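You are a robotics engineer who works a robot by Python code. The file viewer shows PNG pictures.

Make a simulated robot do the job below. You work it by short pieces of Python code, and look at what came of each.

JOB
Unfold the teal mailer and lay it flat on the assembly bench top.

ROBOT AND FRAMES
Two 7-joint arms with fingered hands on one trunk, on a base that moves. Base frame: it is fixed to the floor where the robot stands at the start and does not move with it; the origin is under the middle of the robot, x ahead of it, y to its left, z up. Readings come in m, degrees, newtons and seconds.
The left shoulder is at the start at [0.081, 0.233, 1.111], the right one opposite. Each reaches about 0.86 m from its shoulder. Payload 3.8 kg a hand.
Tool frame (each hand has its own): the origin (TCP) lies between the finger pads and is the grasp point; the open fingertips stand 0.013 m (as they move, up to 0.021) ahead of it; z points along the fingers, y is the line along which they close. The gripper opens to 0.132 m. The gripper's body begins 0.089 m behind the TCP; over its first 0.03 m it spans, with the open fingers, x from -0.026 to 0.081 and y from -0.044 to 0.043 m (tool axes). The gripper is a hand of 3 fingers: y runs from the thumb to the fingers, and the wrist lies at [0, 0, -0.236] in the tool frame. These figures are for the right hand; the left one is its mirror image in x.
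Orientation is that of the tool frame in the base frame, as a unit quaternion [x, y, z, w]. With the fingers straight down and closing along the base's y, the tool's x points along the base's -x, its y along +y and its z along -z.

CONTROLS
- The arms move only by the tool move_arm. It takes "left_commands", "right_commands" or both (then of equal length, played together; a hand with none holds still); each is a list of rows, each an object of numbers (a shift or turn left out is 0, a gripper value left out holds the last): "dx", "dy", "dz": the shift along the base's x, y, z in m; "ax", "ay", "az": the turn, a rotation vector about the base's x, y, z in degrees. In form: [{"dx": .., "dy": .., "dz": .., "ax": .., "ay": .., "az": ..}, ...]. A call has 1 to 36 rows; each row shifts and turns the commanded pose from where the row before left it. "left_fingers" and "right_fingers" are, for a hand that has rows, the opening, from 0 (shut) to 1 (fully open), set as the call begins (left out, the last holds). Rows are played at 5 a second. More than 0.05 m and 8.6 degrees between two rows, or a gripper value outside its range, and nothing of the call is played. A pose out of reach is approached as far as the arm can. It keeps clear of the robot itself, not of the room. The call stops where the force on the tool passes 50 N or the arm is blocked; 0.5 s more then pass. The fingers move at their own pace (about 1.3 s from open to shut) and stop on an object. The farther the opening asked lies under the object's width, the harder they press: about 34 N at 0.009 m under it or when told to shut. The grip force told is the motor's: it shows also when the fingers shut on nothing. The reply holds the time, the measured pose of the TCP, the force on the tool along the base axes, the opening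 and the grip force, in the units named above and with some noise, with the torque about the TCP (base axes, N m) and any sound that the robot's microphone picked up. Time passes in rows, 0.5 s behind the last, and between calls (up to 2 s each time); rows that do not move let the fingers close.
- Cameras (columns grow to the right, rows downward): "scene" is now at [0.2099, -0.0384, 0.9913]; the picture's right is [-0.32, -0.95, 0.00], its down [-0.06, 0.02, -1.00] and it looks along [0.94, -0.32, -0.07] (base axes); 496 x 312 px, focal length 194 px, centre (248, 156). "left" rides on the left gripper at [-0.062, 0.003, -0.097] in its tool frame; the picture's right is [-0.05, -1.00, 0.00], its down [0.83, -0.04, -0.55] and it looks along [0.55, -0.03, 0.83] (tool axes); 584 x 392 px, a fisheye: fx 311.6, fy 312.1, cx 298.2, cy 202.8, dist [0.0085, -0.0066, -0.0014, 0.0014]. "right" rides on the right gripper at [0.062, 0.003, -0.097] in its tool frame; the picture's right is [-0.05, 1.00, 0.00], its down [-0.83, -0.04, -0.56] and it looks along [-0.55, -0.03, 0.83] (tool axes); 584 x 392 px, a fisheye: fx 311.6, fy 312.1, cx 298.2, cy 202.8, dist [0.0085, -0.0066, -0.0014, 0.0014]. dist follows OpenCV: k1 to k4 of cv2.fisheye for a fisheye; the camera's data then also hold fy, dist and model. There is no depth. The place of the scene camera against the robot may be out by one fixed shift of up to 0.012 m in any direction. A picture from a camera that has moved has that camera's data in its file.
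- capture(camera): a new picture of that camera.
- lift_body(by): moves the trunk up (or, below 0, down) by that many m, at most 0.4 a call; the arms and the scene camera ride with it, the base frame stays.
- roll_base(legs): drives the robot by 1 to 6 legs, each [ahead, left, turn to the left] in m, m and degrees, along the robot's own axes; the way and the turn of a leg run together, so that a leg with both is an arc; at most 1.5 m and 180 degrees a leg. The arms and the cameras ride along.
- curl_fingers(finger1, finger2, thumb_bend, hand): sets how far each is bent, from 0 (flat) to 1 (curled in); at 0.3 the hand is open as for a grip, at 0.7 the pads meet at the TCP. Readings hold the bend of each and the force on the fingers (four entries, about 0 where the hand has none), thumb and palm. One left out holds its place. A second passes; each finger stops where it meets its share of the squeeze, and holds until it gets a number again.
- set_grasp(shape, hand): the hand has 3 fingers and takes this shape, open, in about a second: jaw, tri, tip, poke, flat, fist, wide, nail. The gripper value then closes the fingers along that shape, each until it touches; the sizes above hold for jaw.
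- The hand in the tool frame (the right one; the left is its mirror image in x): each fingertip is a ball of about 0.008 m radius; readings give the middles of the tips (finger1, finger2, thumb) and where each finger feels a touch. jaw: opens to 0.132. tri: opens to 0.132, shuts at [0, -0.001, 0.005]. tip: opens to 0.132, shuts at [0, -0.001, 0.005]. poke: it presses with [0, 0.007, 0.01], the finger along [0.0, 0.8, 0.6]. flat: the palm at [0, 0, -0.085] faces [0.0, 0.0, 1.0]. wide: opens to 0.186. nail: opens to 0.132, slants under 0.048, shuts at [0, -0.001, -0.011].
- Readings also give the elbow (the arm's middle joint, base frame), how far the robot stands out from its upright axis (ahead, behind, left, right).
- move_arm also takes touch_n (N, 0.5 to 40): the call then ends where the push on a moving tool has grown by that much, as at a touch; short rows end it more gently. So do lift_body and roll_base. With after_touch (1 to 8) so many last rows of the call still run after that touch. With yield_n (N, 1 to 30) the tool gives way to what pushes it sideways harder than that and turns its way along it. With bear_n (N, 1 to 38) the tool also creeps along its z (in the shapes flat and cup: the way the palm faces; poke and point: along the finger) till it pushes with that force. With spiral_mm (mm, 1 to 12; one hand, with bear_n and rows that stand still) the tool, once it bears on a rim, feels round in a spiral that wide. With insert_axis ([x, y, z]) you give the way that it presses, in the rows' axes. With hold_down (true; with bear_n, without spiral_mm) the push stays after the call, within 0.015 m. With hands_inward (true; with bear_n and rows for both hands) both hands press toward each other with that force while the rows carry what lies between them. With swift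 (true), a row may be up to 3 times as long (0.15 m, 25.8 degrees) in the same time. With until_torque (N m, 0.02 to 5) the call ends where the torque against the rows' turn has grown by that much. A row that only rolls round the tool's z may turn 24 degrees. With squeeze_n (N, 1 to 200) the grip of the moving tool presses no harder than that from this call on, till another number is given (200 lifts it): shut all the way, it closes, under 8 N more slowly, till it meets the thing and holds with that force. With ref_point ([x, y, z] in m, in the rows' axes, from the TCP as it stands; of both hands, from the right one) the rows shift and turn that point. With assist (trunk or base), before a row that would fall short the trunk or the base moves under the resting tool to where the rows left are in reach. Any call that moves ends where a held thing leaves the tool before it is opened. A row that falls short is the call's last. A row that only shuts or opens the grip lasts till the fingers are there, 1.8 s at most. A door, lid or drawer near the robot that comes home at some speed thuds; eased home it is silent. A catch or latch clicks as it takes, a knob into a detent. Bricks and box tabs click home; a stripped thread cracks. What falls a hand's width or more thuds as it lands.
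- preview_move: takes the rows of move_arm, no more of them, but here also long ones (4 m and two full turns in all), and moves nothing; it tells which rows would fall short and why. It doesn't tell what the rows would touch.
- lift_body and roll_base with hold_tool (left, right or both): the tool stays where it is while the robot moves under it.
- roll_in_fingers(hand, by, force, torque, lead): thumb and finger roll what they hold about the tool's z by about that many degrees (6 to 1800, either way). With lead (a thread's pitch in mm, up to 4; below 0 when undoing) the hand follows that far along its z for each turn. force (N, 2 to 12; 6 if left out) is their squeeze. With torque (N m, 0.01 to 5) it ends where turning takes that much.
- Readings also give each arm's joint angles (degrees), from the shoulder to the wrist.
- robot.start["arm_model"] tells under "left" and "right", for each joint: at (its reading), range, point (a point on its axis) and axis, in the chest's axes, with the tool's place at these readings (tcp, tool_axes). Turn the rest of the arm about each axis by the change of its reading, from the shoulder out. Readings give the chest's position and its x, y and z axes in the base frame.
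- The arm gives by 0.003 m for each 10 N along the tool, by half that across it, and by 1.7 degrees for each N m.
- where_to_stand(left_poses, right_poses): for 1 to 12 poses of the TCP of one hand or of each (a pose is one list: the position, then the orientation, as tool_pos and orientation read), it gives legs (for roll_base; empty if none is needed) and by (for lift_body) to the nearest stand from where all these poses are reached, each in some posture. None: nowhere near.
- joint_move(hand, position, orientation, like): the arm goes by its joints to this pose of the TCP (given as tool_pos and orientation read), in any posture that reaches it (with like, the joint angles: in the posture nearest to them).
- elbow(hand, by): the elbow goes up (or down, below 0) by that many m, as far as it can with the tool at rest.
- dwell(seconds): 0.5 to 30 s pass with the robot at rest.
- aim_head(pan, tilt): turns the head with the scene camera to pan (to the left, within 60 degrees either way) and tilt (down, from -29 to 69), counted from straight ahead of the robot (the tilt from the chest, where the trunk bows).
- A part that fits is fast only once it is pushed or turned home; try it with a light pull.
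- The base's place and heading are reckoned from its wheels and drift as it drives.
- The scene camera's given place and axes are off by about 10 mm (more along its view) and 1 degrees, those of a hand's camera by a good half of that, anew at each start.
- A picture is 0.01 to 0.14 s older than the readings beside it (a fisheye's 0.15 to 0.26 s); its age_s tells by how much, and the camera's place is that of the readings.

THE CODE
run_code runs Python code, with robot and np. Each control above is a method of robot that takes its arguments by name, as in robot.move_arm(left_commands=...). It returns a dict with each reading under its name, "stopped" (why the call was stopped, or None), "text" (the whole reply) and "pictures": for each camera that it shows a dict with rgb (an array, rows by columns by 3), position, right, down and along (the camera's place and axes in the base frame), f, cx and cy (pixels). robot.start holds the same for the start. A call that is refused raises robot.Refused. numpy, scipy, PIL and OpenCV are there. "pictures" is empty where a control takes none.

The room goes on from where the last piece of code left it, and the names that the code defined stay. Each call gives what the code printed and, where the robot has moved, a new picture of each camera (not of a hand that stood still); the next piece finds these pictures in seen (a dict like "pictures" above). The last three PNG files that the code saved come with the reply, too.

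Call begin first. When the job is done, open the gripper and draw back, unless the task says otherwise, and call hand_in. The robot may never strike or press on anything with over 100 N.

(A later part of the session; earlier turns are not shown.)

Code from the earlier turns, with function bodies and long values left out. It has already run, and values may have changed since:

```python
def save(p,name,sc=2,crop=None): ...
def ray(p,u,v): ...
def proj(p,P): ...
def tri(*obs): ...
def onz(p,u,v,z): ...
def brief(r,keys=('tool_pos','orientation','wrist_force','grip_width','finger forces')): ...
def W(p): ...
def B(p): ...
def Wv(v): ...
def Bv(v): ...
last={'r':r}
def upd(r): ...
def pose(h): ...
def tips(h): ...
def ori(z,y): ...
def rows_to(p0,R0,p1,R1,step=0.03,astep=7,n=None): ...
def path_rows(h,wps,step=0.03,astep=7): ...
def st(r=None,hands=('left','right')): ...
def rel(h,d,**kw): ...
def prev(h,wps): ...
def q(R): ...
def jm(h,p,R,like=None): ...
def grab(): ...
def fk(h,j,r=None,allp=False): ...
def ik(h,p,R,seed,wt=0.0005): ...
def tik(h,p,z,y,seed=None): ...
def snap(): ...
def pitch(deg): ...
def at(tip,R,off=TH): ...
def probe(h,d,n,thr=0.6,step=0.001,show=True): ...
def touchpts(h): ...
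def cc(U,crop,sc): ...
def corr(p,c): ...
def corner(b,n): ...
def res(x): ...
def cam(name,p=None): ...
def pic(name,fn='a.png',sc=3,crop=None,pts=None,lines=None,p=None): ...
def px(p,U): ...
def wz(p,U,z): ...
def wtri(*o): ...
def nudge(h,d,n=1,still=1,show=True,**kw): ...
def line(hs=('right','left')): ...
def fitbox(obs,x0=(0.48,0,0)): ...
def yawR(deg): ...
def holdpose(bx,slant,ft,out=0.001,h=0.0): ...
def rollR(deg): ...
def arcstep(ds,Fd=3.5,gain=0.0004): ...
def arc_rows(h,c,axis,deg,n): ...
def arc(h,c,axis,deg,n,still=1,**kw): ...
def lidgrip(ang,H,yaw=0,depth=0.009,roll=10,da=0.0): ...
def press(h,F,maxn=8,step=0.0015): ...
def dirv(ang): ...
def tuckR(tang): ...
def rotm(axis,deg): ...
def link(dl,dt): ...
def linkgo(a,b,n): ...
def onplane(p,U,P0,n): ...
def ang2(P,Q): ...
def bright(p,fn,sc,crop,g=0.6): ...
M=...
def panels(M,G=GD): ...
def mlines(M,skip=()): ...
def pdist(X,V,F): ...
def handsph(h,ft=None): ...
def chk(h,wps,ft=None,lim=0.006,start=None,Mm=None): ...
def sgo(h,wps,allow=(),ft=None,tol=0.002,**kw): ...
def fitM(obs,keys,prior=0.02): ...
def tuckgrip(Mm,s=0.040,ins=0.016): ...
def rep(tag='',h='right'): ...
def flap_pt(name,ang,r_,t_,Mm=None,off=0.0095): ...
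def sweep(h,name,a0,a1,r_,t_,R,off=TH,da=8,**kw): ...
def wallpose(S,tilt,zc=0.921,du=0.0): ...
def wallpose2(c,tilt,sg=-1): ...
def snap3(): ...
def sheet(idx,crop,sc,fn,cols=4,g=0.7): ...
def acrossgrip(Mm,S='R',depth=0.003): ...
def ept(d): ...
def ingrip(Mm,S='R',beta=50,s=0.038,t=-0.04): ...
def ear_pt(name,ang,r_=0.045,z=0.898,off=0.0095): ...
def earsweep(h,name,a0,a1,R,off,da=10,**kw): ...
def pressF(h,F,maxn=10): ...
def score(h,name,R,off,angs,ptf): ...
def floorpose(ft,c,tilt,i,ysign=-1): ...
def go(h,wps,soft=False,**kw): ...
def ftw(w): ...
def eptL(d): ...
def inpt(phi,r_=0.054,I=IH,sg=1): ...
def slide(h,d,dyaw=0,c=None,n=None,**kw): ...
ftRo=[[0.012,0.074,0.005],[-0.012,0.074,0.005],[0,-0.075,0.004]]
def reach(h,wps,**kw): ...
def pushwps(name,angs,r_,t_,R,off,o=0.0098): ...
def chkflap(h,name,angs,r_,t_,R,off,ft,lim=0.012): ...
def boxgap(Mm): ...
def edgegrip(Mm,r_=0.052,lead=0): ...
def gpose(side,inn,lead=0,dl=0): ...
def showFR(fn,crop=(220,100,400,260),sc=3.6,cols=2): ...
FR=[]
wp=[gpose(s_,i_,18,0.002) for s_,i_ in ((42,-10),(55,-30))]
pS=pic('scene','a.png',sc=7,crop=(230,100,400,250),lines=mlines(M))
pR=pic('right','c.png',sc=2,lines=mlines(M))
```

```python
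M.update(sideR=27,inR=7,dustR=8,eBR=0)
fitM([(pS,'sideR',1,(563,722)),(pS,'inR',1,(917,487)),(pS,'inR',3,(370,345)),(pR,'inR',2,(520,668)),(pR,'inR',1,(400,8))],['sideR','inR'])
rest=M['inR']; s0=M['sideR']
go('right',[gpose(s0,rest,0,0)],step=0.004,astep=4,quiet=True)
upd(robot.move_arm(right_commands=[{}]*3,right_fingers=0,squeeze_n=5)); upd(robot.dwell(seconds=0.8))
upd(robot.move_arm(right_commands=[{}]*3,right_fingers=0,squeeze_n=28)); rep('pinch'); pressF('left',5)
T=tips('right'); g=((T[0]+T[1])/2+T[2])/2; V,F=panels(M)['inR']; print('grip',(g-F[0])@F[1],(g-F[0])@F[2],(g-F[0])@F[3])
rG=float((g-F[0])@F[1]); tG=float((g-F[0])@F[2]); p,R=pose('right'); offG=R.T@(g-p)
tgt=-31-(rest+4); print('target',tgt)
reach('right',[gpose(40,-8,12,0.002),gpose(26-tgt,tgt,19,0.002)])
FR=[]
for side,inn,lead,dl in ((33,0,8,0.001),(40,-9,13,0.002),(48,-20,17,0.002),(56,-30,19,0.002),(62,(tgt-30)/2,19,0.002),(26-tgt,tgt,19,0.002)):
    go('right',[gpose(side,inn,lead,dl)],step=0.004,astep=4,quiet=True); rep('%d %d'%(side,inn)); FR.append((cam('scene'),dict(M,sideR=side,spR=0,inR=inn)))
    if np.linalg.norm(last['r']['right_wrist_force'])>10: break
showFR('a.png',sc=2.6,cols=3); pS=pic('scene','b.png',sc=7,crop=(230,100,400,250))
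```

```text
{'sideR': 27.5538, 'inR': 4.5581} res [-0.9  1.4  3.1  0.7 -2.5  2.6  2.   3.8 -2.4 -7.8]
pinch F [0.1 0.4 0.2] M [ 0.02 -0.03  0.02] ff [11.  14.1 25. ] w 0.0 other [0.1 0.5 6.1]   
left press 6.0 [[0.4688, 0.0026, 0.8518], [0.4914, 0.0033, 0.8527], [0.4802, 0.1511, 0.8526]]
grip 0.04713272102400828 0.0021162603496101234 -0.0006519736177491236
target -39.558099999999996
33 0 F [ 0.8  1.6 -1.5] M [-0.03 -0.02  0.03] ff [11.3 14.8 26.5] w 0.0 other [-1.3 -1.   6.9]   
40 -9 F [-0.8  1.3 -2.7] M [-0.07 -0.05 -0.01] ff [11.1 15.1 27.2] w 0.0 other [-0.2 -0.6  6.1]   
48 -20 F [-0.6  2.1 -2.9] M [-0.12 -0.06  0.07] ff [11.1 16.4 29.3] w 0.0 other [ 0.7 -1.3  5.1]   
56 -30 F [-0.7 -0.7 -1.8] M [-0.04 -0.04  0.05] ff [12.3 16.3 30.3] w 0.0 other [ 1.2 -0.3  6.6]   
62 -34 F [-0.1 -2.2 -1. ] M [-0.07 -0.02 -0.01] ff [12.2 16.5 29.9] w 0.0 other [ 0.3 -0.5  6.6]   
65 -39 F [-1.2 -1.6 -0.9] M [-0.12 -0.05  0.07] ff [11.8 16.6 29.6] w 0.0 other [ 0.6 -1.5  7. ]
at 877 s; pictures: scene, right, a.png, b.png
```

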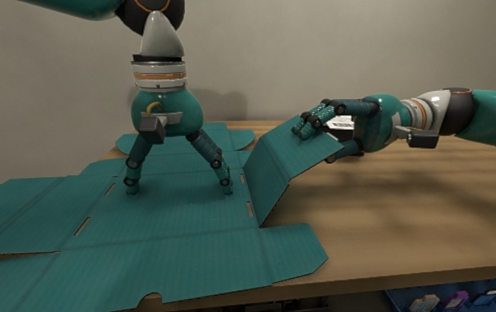

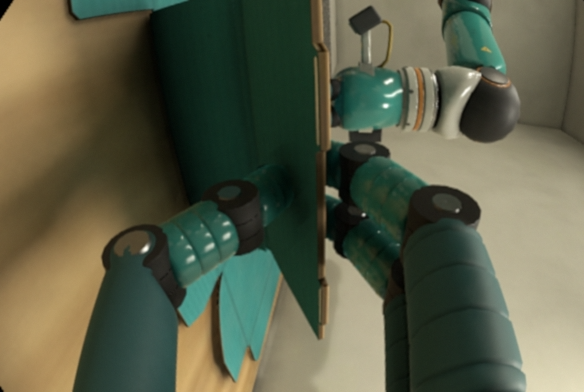

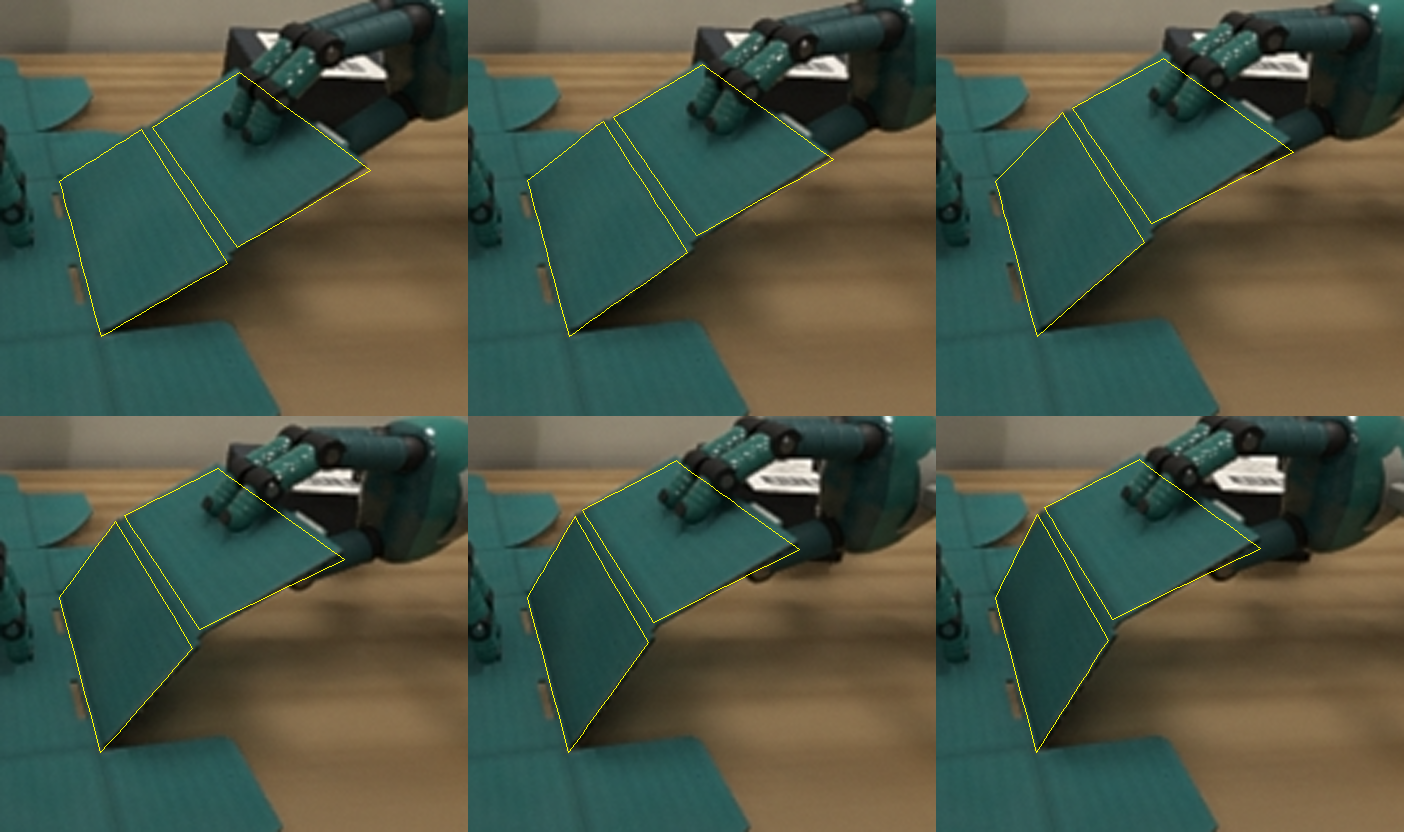

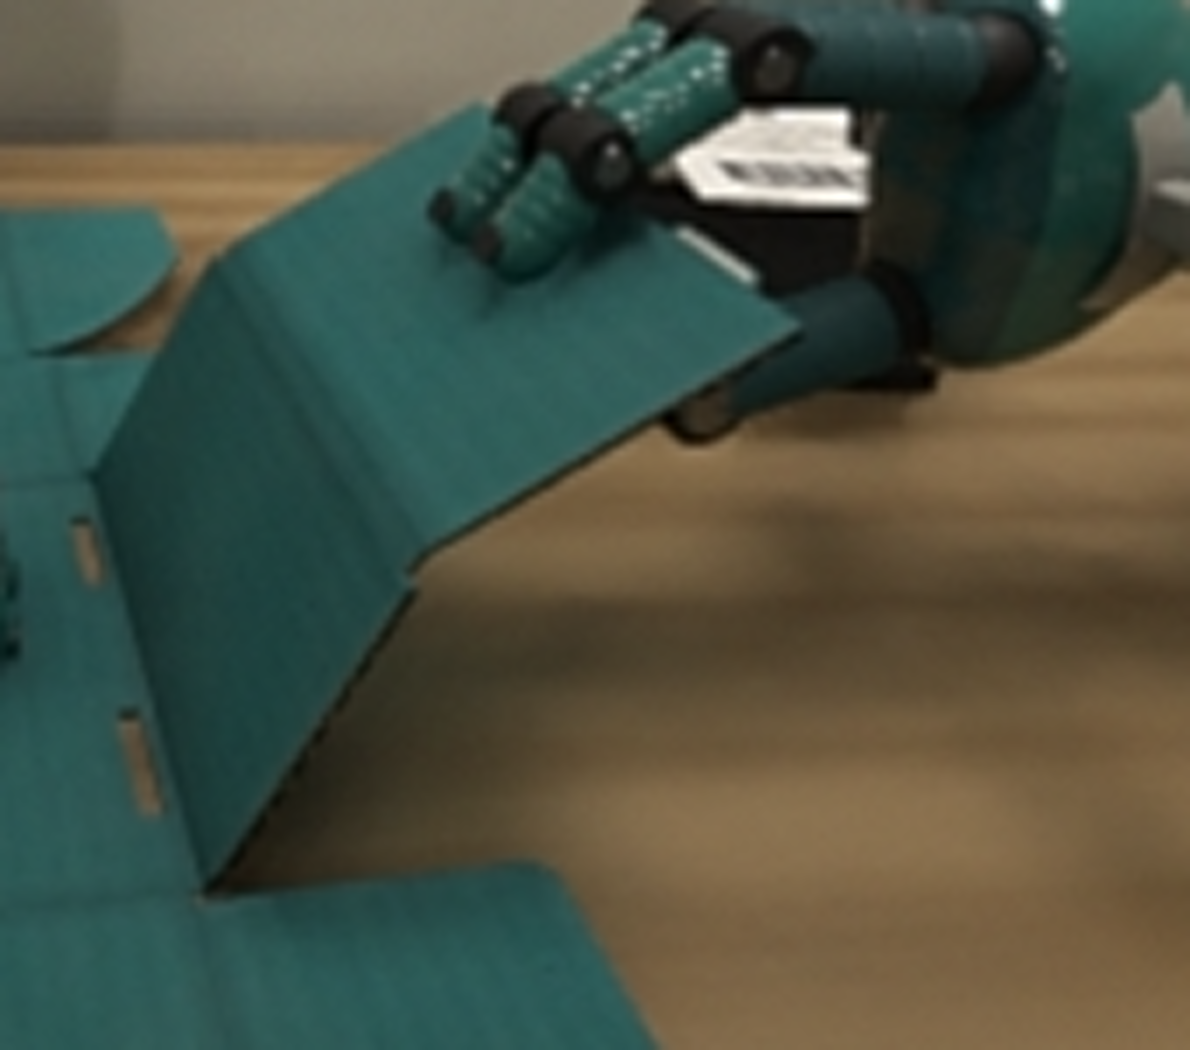

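```python
M.update(sideR=64,inR=-36)
fitM([(pS,'sideR',1,(416,592)),(pS,'inR',1,(803,326)),(pS,'inR',2,(480,100)),(pS,'sideR',2,(217,260))],['sideR','inR'])
cur=M['inR']; extra=max(0,cur+41); print('extra',extra)
inn=tgt-extra
go('right',[gpose(26-inn,inn,19,0.002)],step=0.003,astep=3,quiet=True); rep('max')
pS=pic('scene','b.png',sc=7,crop=(230,100,400,250))
for side,i_,lead,dl in ((56,-26,10,0.002),(45,-12,3,0.0015),(36,-4,0,0.001)):
    go('right',[gpose(side,i_,lead,dl)],step=0.004,astep=4,quiet=True); rep('%d %d'%(side,i_))
upd(robot.move_arm(right_commands=[{}]*5,right_fingers=0.35,squeeze_n=8)); rep('open')
M.update(sideR=36,spR=0,inR=-4)
pS=pic('scene','a.png',sc=7,crop=(230,100,400,250),lines=mlines(M)); pR=pic('right','c.png',sc=2)
```

```text
{'sideR': 63.1311, 'inR': -30.9484} res [-1.1  2.3  0.5  0.2 -0.4 -0.3 -0.5  1.3]
extra 10.0516
max F [-0.5 -1.6 -1.1] M [-0.14 -0.04  0.02] ff [12.  16.6 30. ] w 0.0 other [-0.6 -0.9  5.7]   
56 -26 F [ 0.6 -1.2  0. ] M [-0.03 -0.03  0.03] ff [11.7 15.5 27.7] w 0.0 other [ 0.9 -1.1  6.8]   
45 -12 F [ 1.4  0.4 -0.7] M [-0.01 -0.06  0.05] ff [11.3 15.4 26.9] w 0.0 other [-0.6 -0.2  6.1]   
36 -4 F [-2.2 -2.9  2. ] M [ 0.03 -0.01  0.04] ff [11.1 15.8 26.7] w 0.0 other [-0.3  0.1  5.4]   
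open F [-0.7  0.5  0.2] M [-0.03  0.04 -0.03] ff [0. 0. 0.] w 0.0468 other [0.8 0.2 6. ]
at 885 s; pictures: scene, right, b.png, a.png, c.png
```

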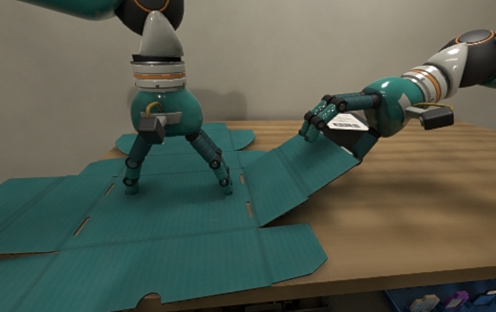

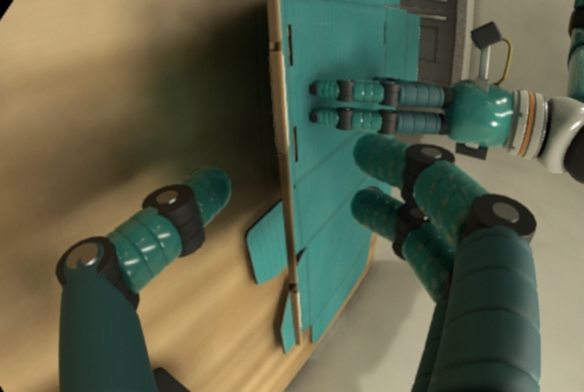

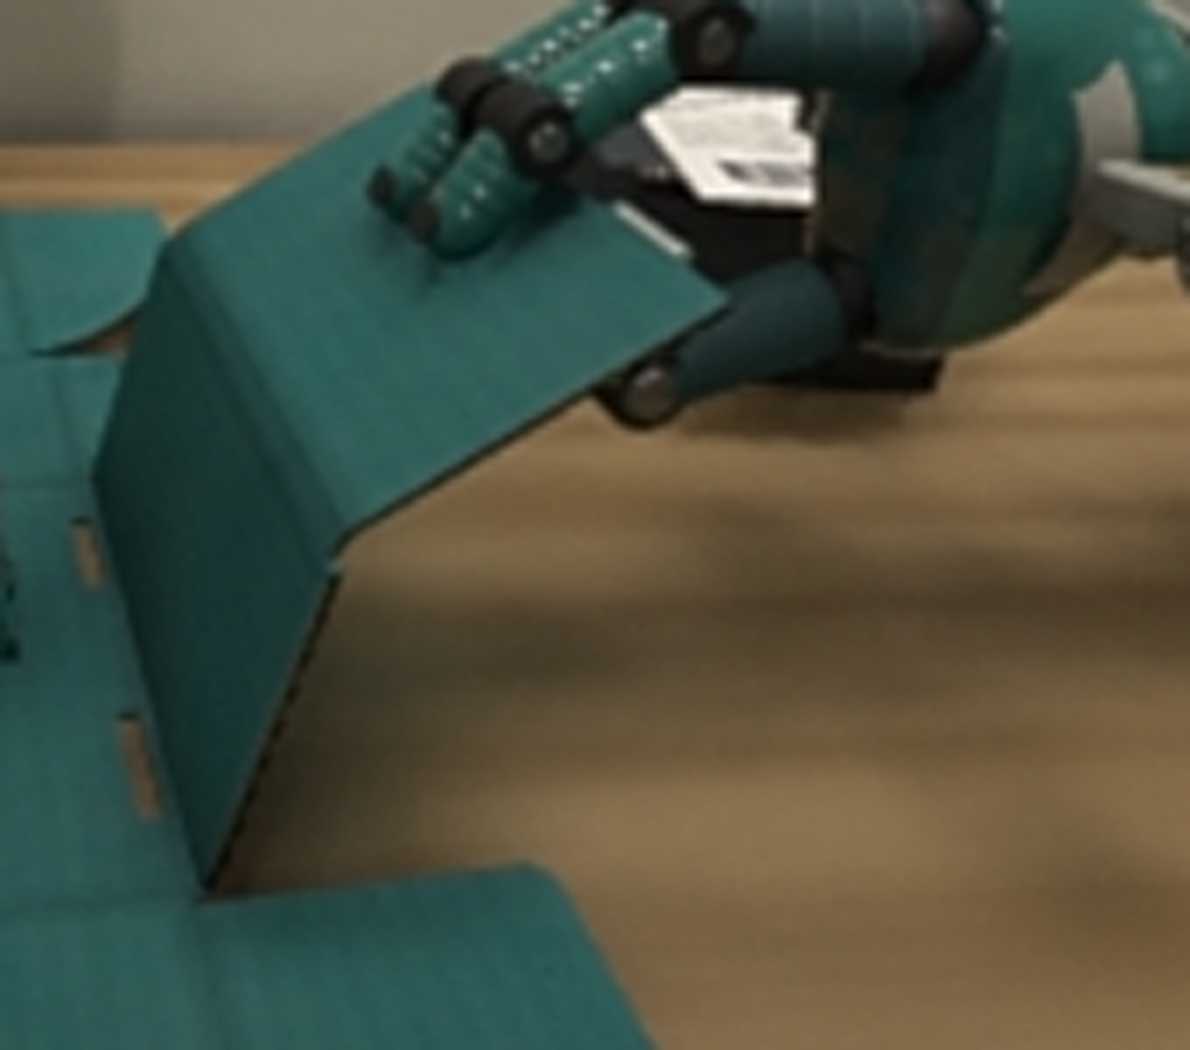

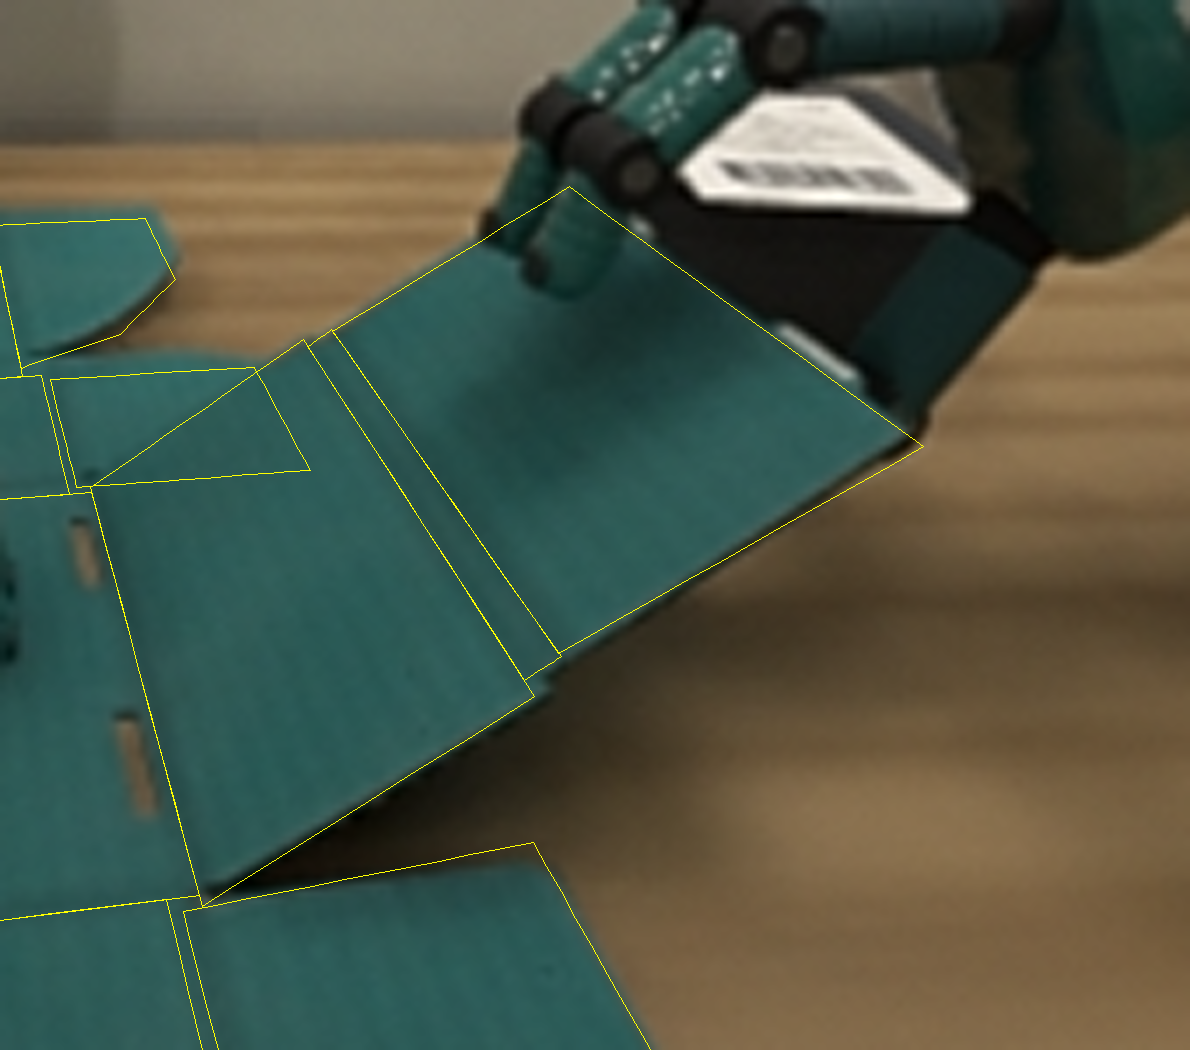

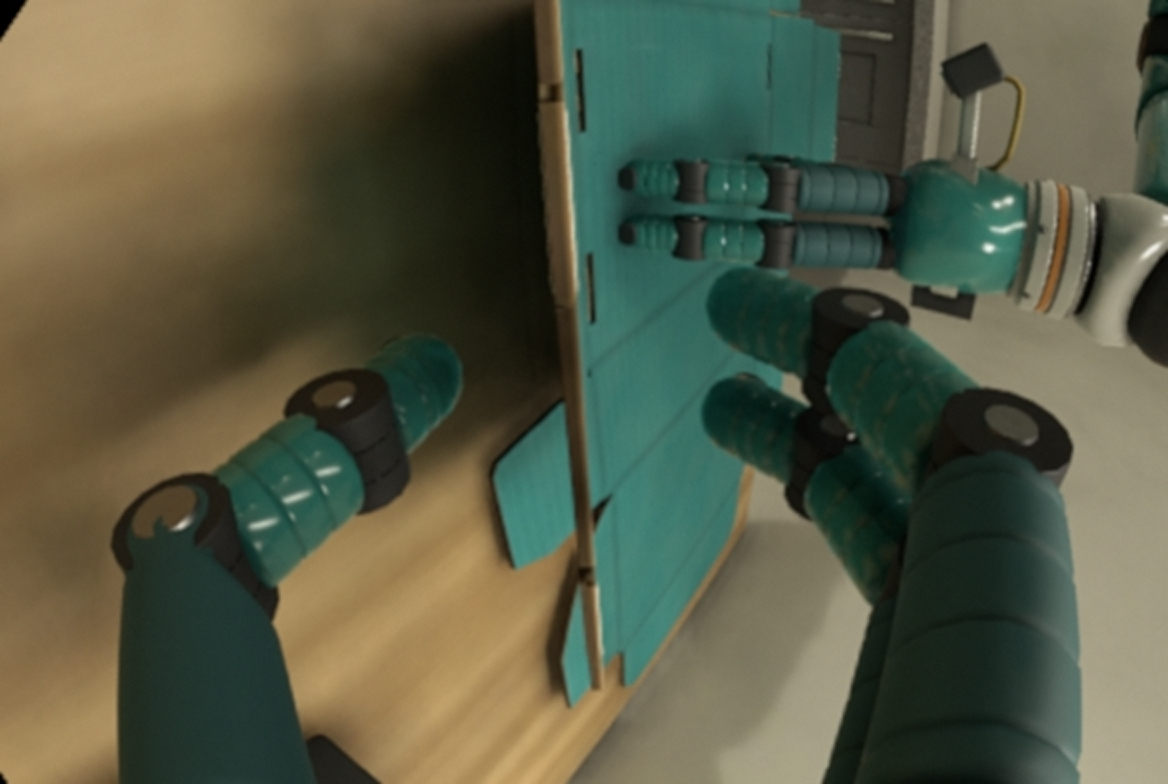

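```python
fitM([(pS,'sideR',1,(547,690)),(pS,'inR',1,(915,432)),(pS,'sideR',2,(308,338))],['sideR','inR'])
upd(robot.move_arm(right_commands=[{}]*3,right_fingers=0,squeeze_n=5)); upd(robot.dwell(seconds=0.8))
upd(robot.move_arm(right_commands=[{}]*3,right_fingers=0,squeeze_n=20)); rep('pinch')
def slide2(d,dyaw=0,n=None,hs=('left','right')):
    c=np.array([M['a'],M['l'],0]); d=np.array([d[0],d[1],0.]); n=n or int(max(2,np.linalg.norm(d)/0.004,abs(dyaw)/0.6)); kw={}
    for h in hs:
        p,R=pose(h); rows=[];p0,R0=p,R
        for s in np.linspace(0,1,n+1)[1:]:
            Q=yawR(dyaw*s); p1=c+Q@(p-c)+d*s; R1=Q@R; rows+=rows_to(p0,R0,p1,R1,n=1); p0,R0=p1,R1
        kw[h+'_commands']=rows+[{}]
    pv=robot.preview_move(**kw)['text']; assert 'every row is in reach' in pv,pv
    upd(robot.move_arm(**kw)); M.update(a=round(M['a']+d[0],4),l=round(M['l']+d[1],4),yaw=round(M['yaw']+dyaw,2)); rep('slide2 R'); rep('slide2 L','left')
rep('l','left')
slide2((0.475-M['a'],-0.045),0.85-M['yaw'])
upd(robot.aim_head(pan=0,tilt=35))
pS=pic('scene','a.png',sc=3,lines=mlines(M)); pL=pic('left','b.png',sc=2,lines=mlines(M))
```

```text
{'sideR': 35.6239, 'inR': -0.0109} res [-1.6  1.2  0.3 -0.1 -0.5  0.4]
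pinch F [0.9 1.4 0.1] M [ 0.04  0.01 -0.04] ff [ 9.1  7.8 16.7] w 0.0 other [-0.1 -0.2  6.6]   
l F [-0.1 -0.2  6.6] M [-0.01  0.01  0.03] ff [1.5 1.6 3. ] w 0.1313 other [0.9 1.4 0.1]   
slide2 R F [-1.3  1.6 -0.1] M [0.04 0.02 0.  ] ff [ 9.1  8.3 17.2] w 0.0 other [-0.7  0.3  6.7]   
slide2 L F [-0.7  0.3  6.7] M [-0.03  0.03  0.07] ff [1.9 1.8 3.1] w 0.1312 other [-1.3  1.6 -0.1]
at 893 s; pictures: scene, right, left, a.png, b.png
```

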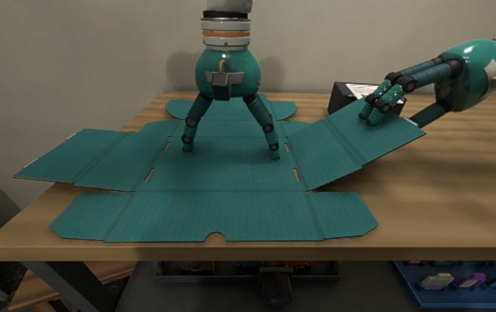

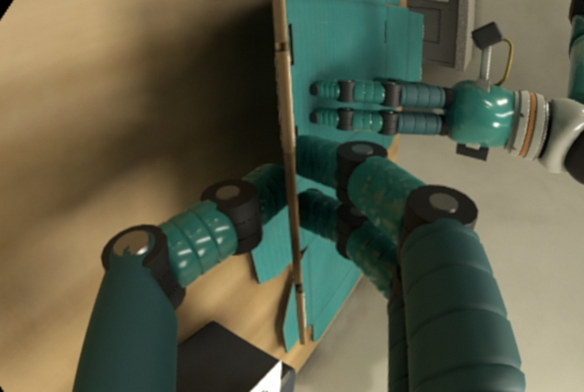

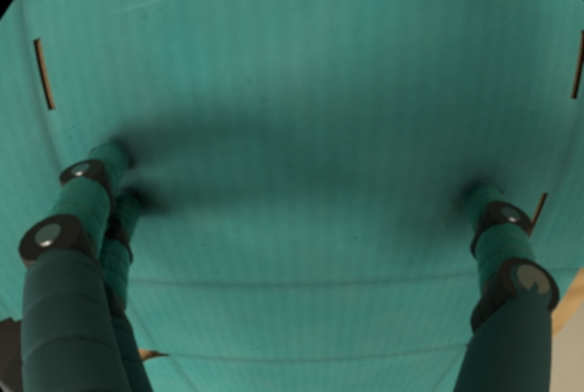

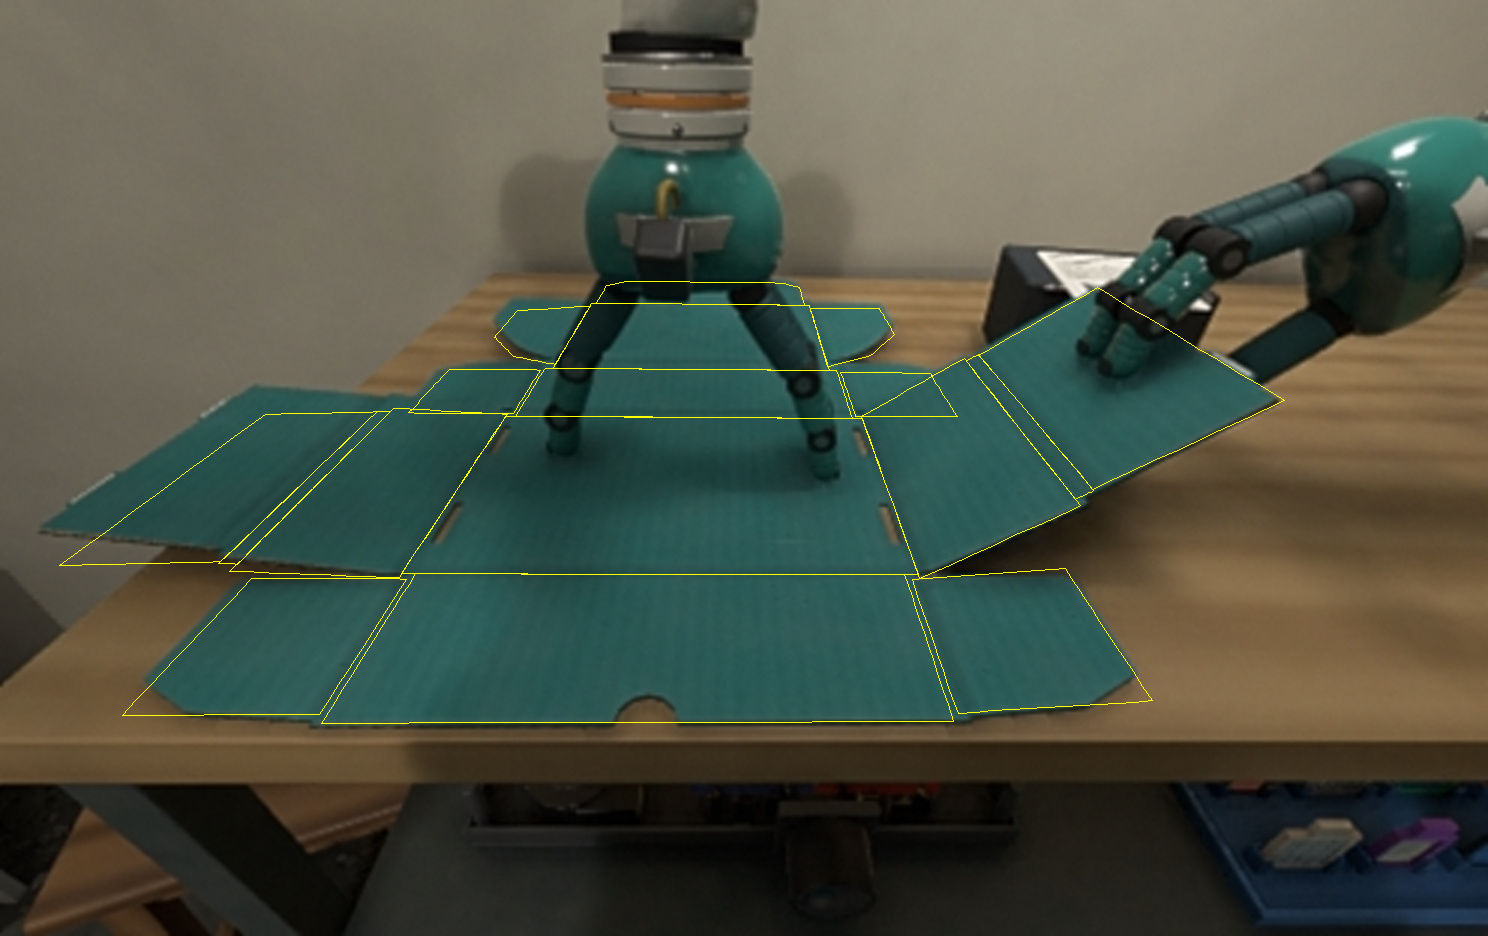

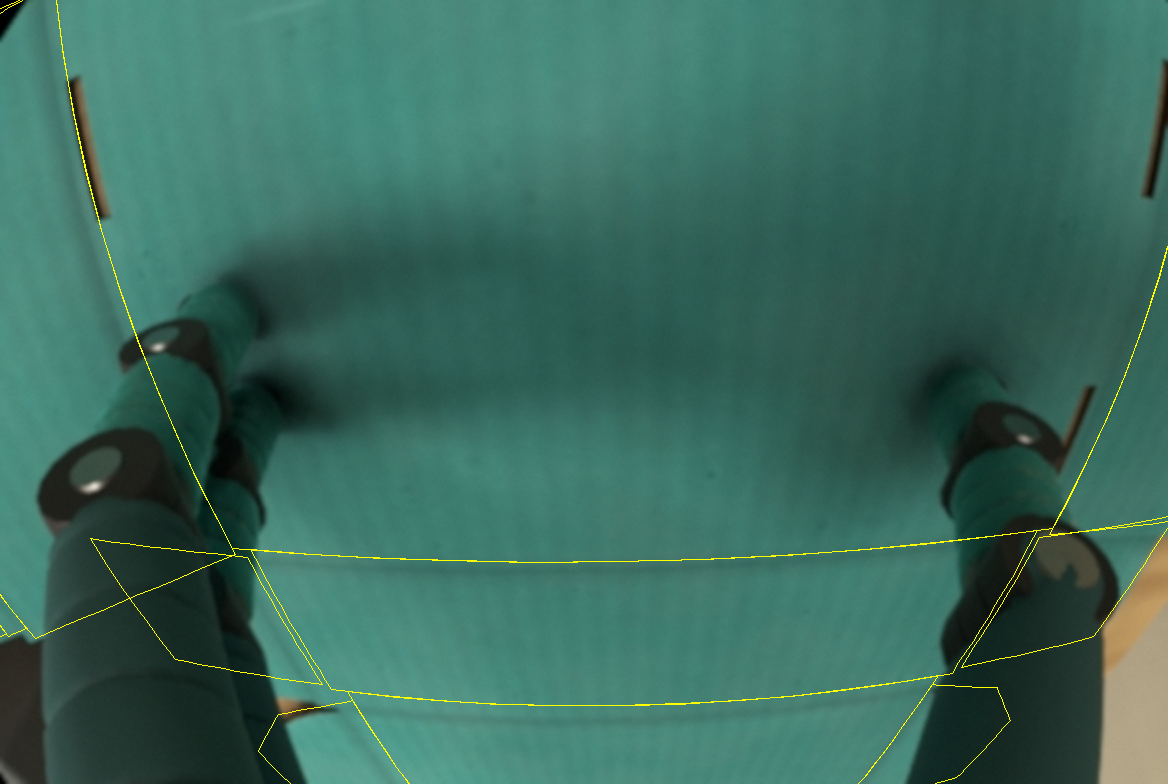

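```python
fitM([(pS,'inL',2,(40,532)),(pS,'inL',1,(254,386)),(pS,'sideL',2,(226,560)),(pS,'sideL',1,(392,396))],['sideL','inL'])
def avgpic(name,n=4):
    ps=[cam(name) for i in range(n)]; p=dict(ps[0]); p['rgb']=np.mean([q_['rgb'].astype(float) for q_ in ps],0).round().astype(np.uint8); return p
pa=avgpic('scene'); ta=last['r']['clock']
upd(robot.dwell(seconds=30)); upd(robot.dwell(seconds=30))
pb=avgpic('scene'); print(ta,last['r']['clock']); rep('l','left')
cr=lambda p_:p_['rgb'][90:250,0:400]
d=np.clip(128+3*(cr(pb).astype(int)-cr(pa).astype(int)),0,255).astype(np.uint8)
save(np.vstack([cr(pa),cr(pb),d]),'a.png',3)
```

```text
{'sideL': 8.8353, 'inL': -2.4923} res [-1.8  0.7 -0.   0.8 -0.8 -0.3 -0.2  0.8]
893.4 953.4
l F [ 0.5 -0.4  5.8] M [0.05 0.   0.  ] ff [1.7 1.2 3.2] w 0.1313 other [ 0.3 -0.4  0.6]
at 953 s; pictures: scene, a.png
```

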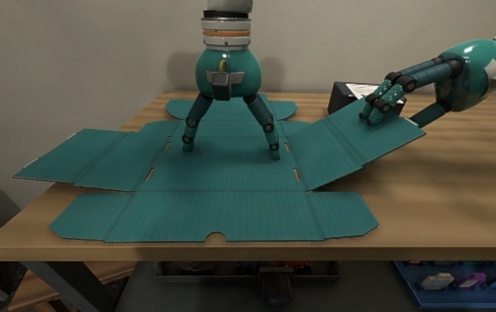

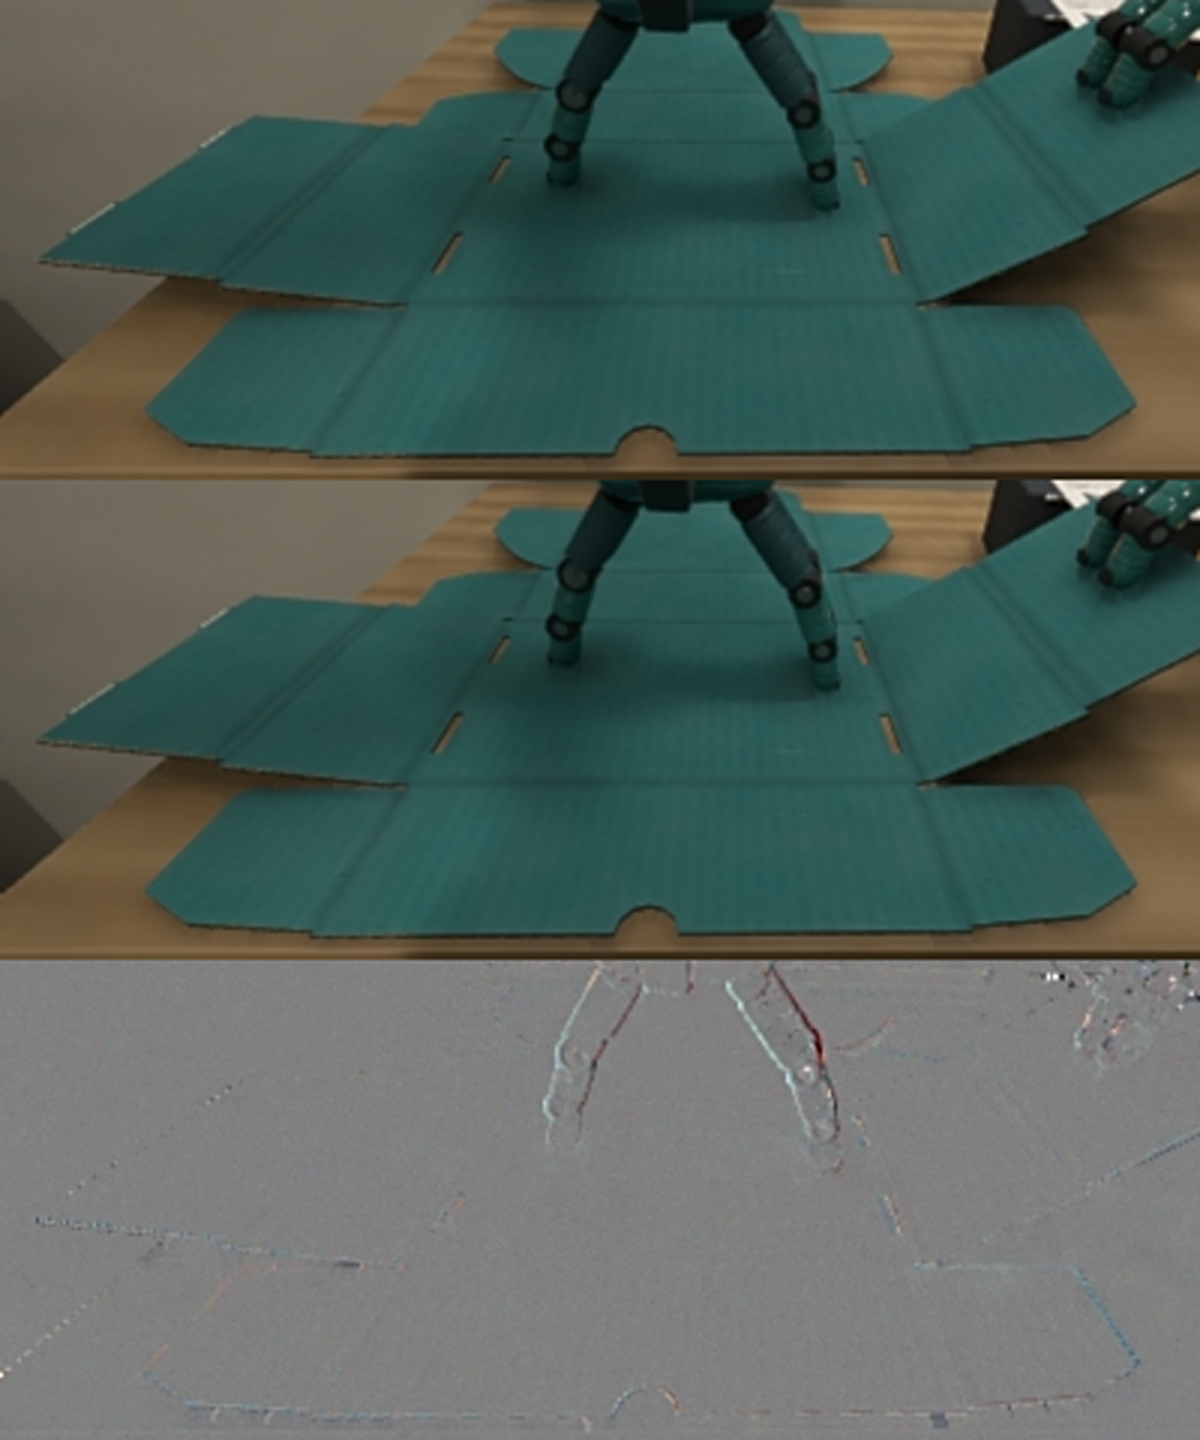

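```python
pressF('left',5)
slide2((0.003,0.08)); pressF('left',5)
slide2((0.0,0.197-M['l']))
upd(robot.aim_head(pan=28,tilt=32))
pS=pic('scene','a.png',sc=3,lines=mlines(M)); print(touchpts('left'),M)
```

```text
left press 5.7 [[0.4767, -0.0417, 0.8516], [0.5003, -0.0439, 0.8521], [0.4973, 0.1046, 0.8522]]
slide2 R F [-0.5 -1.3  1.8] M [ 0.    0.   -0.03] ff [10.7  8.3 19.2] w 0.0001 other [0.5 0.  4.5]   
slide2 L F [0.5 0.  4.5] M [ 0.    0.   -0.02] ff [1.2 1.3 1.9] w 0.1312 other [-0.5 -1.3  1.8]   
left press 5.3 [[0.4799, 0.0389, 0.8533], [0.5031, 0.0356, 0.8521], [0.5011, 0.185, 0.8534]]
slide2 R F [ 0.4 -4.1  2.6] M [-0.04 -0.02 -0.03] ff [11.   8.8 20. ] w 0.0001 other [-0.4  0.3  6.9]   
slide2 L F [-0.4  0.3  6.9] M [ 0.01 -0.01 -0.03] ff [1.4 2.4 3.3] w 0.1316 other [ 0.4 -4.1  2.6]   
[[0.4808, 0.1128, 0.854], [0.5036, 0.1106, 0.853], [0.5019, 0.2593, 0.8534]] {'a': np.float64(0.478), 'l': np.float64(0.197), 'yaw': 0.85, 'front': 0, 'back': 0.5, 'lid': 0, 'tuck': 0, 'dustL': 2.5772, 'dustR': 8, 'sideL': 8.8353, 'sideR': 35.6239, 'spL': 0, 'spR': 0, 'inL': -2.4923, 'inR': -0.0109, 'eFL': 0, 'eFR': 6, 'eBL': 0, 'eBR': 0, 'z': 0.8515}
at 965 s; pictures: scene, right, left, a.png
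```

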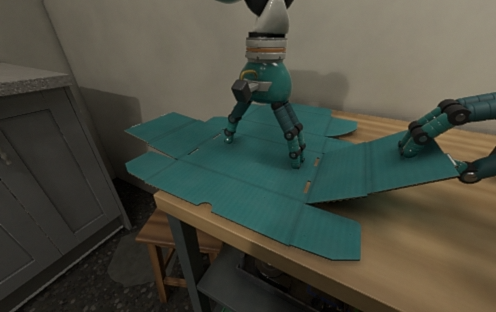

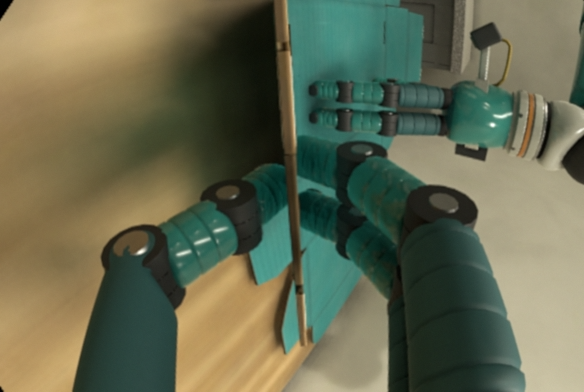

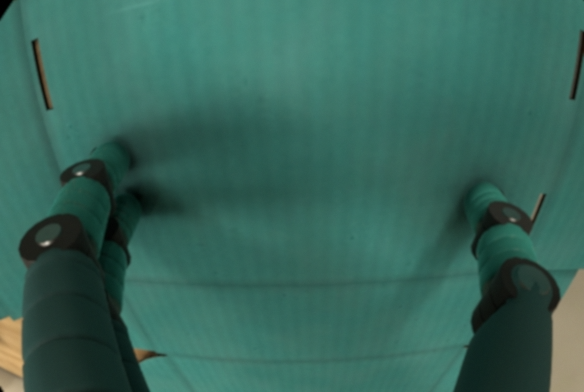

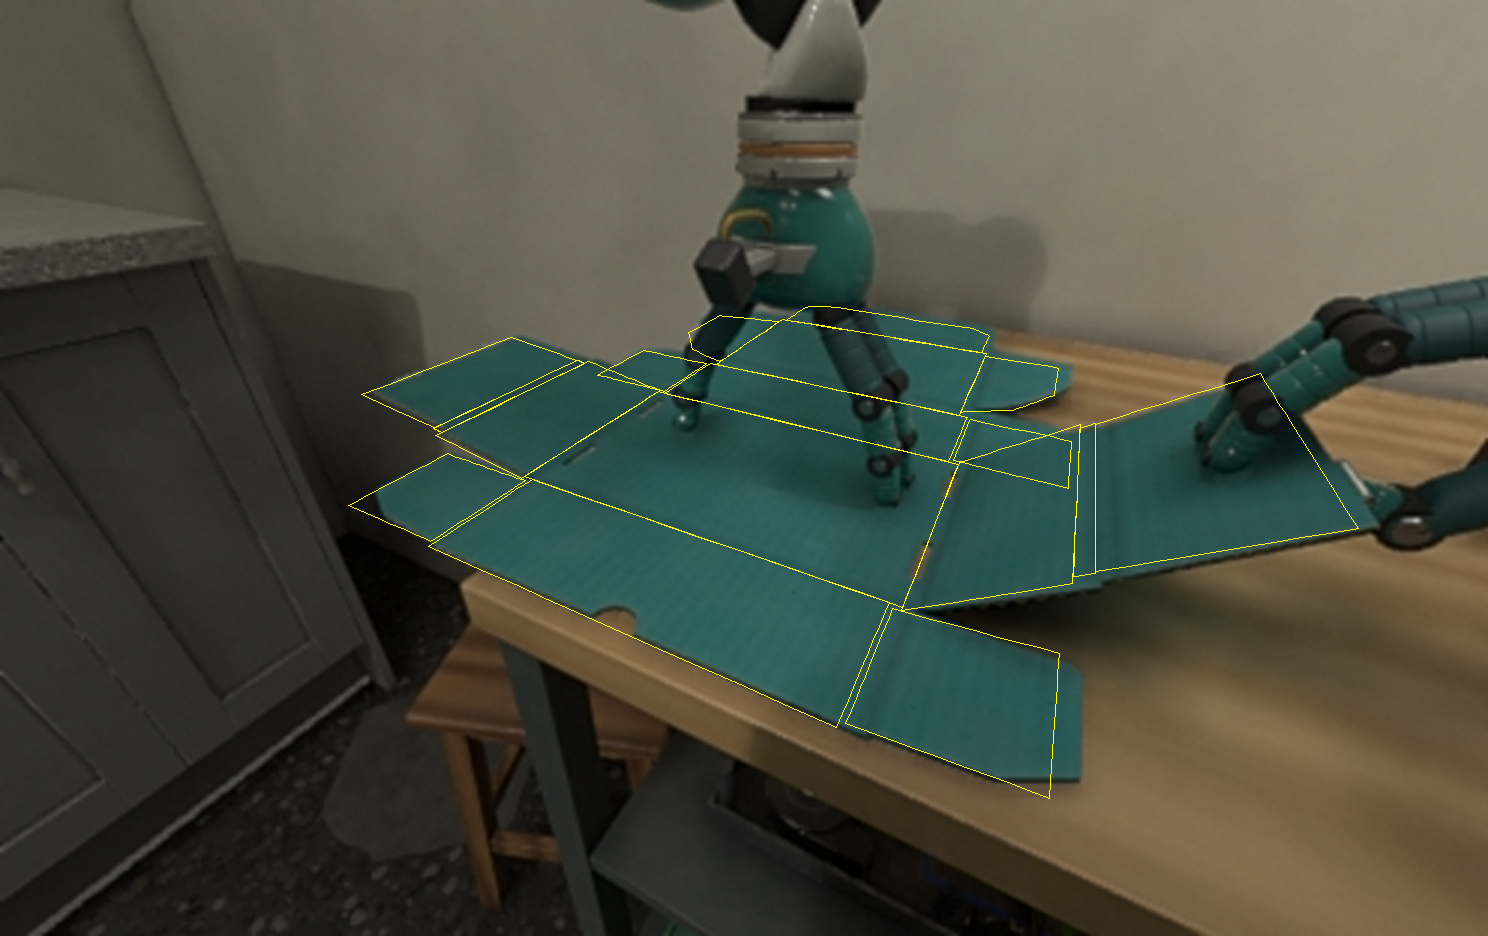

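```python
M['l']=0.192; M['a']=0.479
upd(robot.move_arm(right_commands=[{}]*5,right_fingers=0.35,squeeze_n=8)); rep('open')
p,R=pose('right'); Yw=yawR(M['yaw']); axB=Yw[:,0]
RRV=rotm(axB,-5)@Yw@ori((0,0,-1),(0,1,0)); FOr=np.array([0,0.074,0.005])
w0=(p-R[:,2]*0.05,R); w1=(p-R[:,2]*0.06+[0,0,0.03],rotm(axB,-25)@R)
s=flap_pt('sideR',45,0.055,0,off=0.0098)
w2=at(s+[0,-0.02,0.085],RRV,FOr); w3=at(s,RRV,FOr)
reach('right',[w0,w1,w2,w3]+pushwps('sideR',(0,),0.058,0,RRV,FOr))
sgo('right',[w0,w1],quiet=True,step=0.012); sgo('right',[w2],fingers=1.0,ft=ftRo,quiet=True,maxturn=50); upd(robot.dwell(seconds=0.5))
chkflap('right','sideR',(36,20,0),0.055,0,RRV,FOr,ftRo)
sgo('right',[w3],quiet=True,step=0.012)
for a in (32,22,12,4):
    go('right',pushwps('sideR',(a,),0.055,0,RRV,FOr),step=0.005,quiet=True); rep(str(a))
probe('right',(0,0,-1),8,thr=1.5,step=0.001,show=False); pressF('right',5)
M['sideR']=0
pS=pic('scene','a.png',sc=3,lines=mlines(M)); pR=pic('right','b.png',sc=2,lines=mlines(M))
```

```text
open F [-0.7 -0.2 -0.2] M [-0.04  0.01  0.  ] ff [0. 0. 0.] w 0.0456 other [ 0.9 -0.1  6.9]   
36 {'sideR': (0.0003, 'tip0', 'wp0 1.00'), 'spR': (0.0104, 'f0.2', 'wp0 1.00')}
20 {'sideR': (0.0003, 'tip1', 'wp0 1.00'), 'spR': (0.0106, 'tip0', 'wp0 1.00')}
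0 {'sideR': (0.0003, 'tip0', 'wp0 1.00'), 'spR': (0.0106, 'tip1', 'wp0 1.00'), 'bench': (0.0033, 'tip0', 'wp0 1.00')}
32 F [0.  0.9 0.3] M [ 0.01  0.   -0.01] ff [0.1 0.1 0. ] w 0.1308 other [ 0.2 -0.5  7.2]   
22 F [ 0.7 -0.7  0.1] M [ 0.04 -0.    0.03] ff [0.2 0.2 0.1] w 0.1308 other [ 0.1 -1.   7. ]   
12 F [-0.6  0.9  0.5] M [ 0.05 -0.02  0.  ] ff [0.4 0.3 0.1] w 0.1309 other [ 0.7 -0.8  7. ]   
4 F [-1.1  0.9  0.2] M [ 0.05 -0.01  0.  ] ff [0.5 0.3 0.1] w 0.1308 other [0.1 0.8 6.8]   
right press 5.2 [[0.4694, 0.0223, 0.8532], [0.4937, 0.0243, 0.8528], None]
at 987 s; pictures: scene, right, a.png, b.png
```

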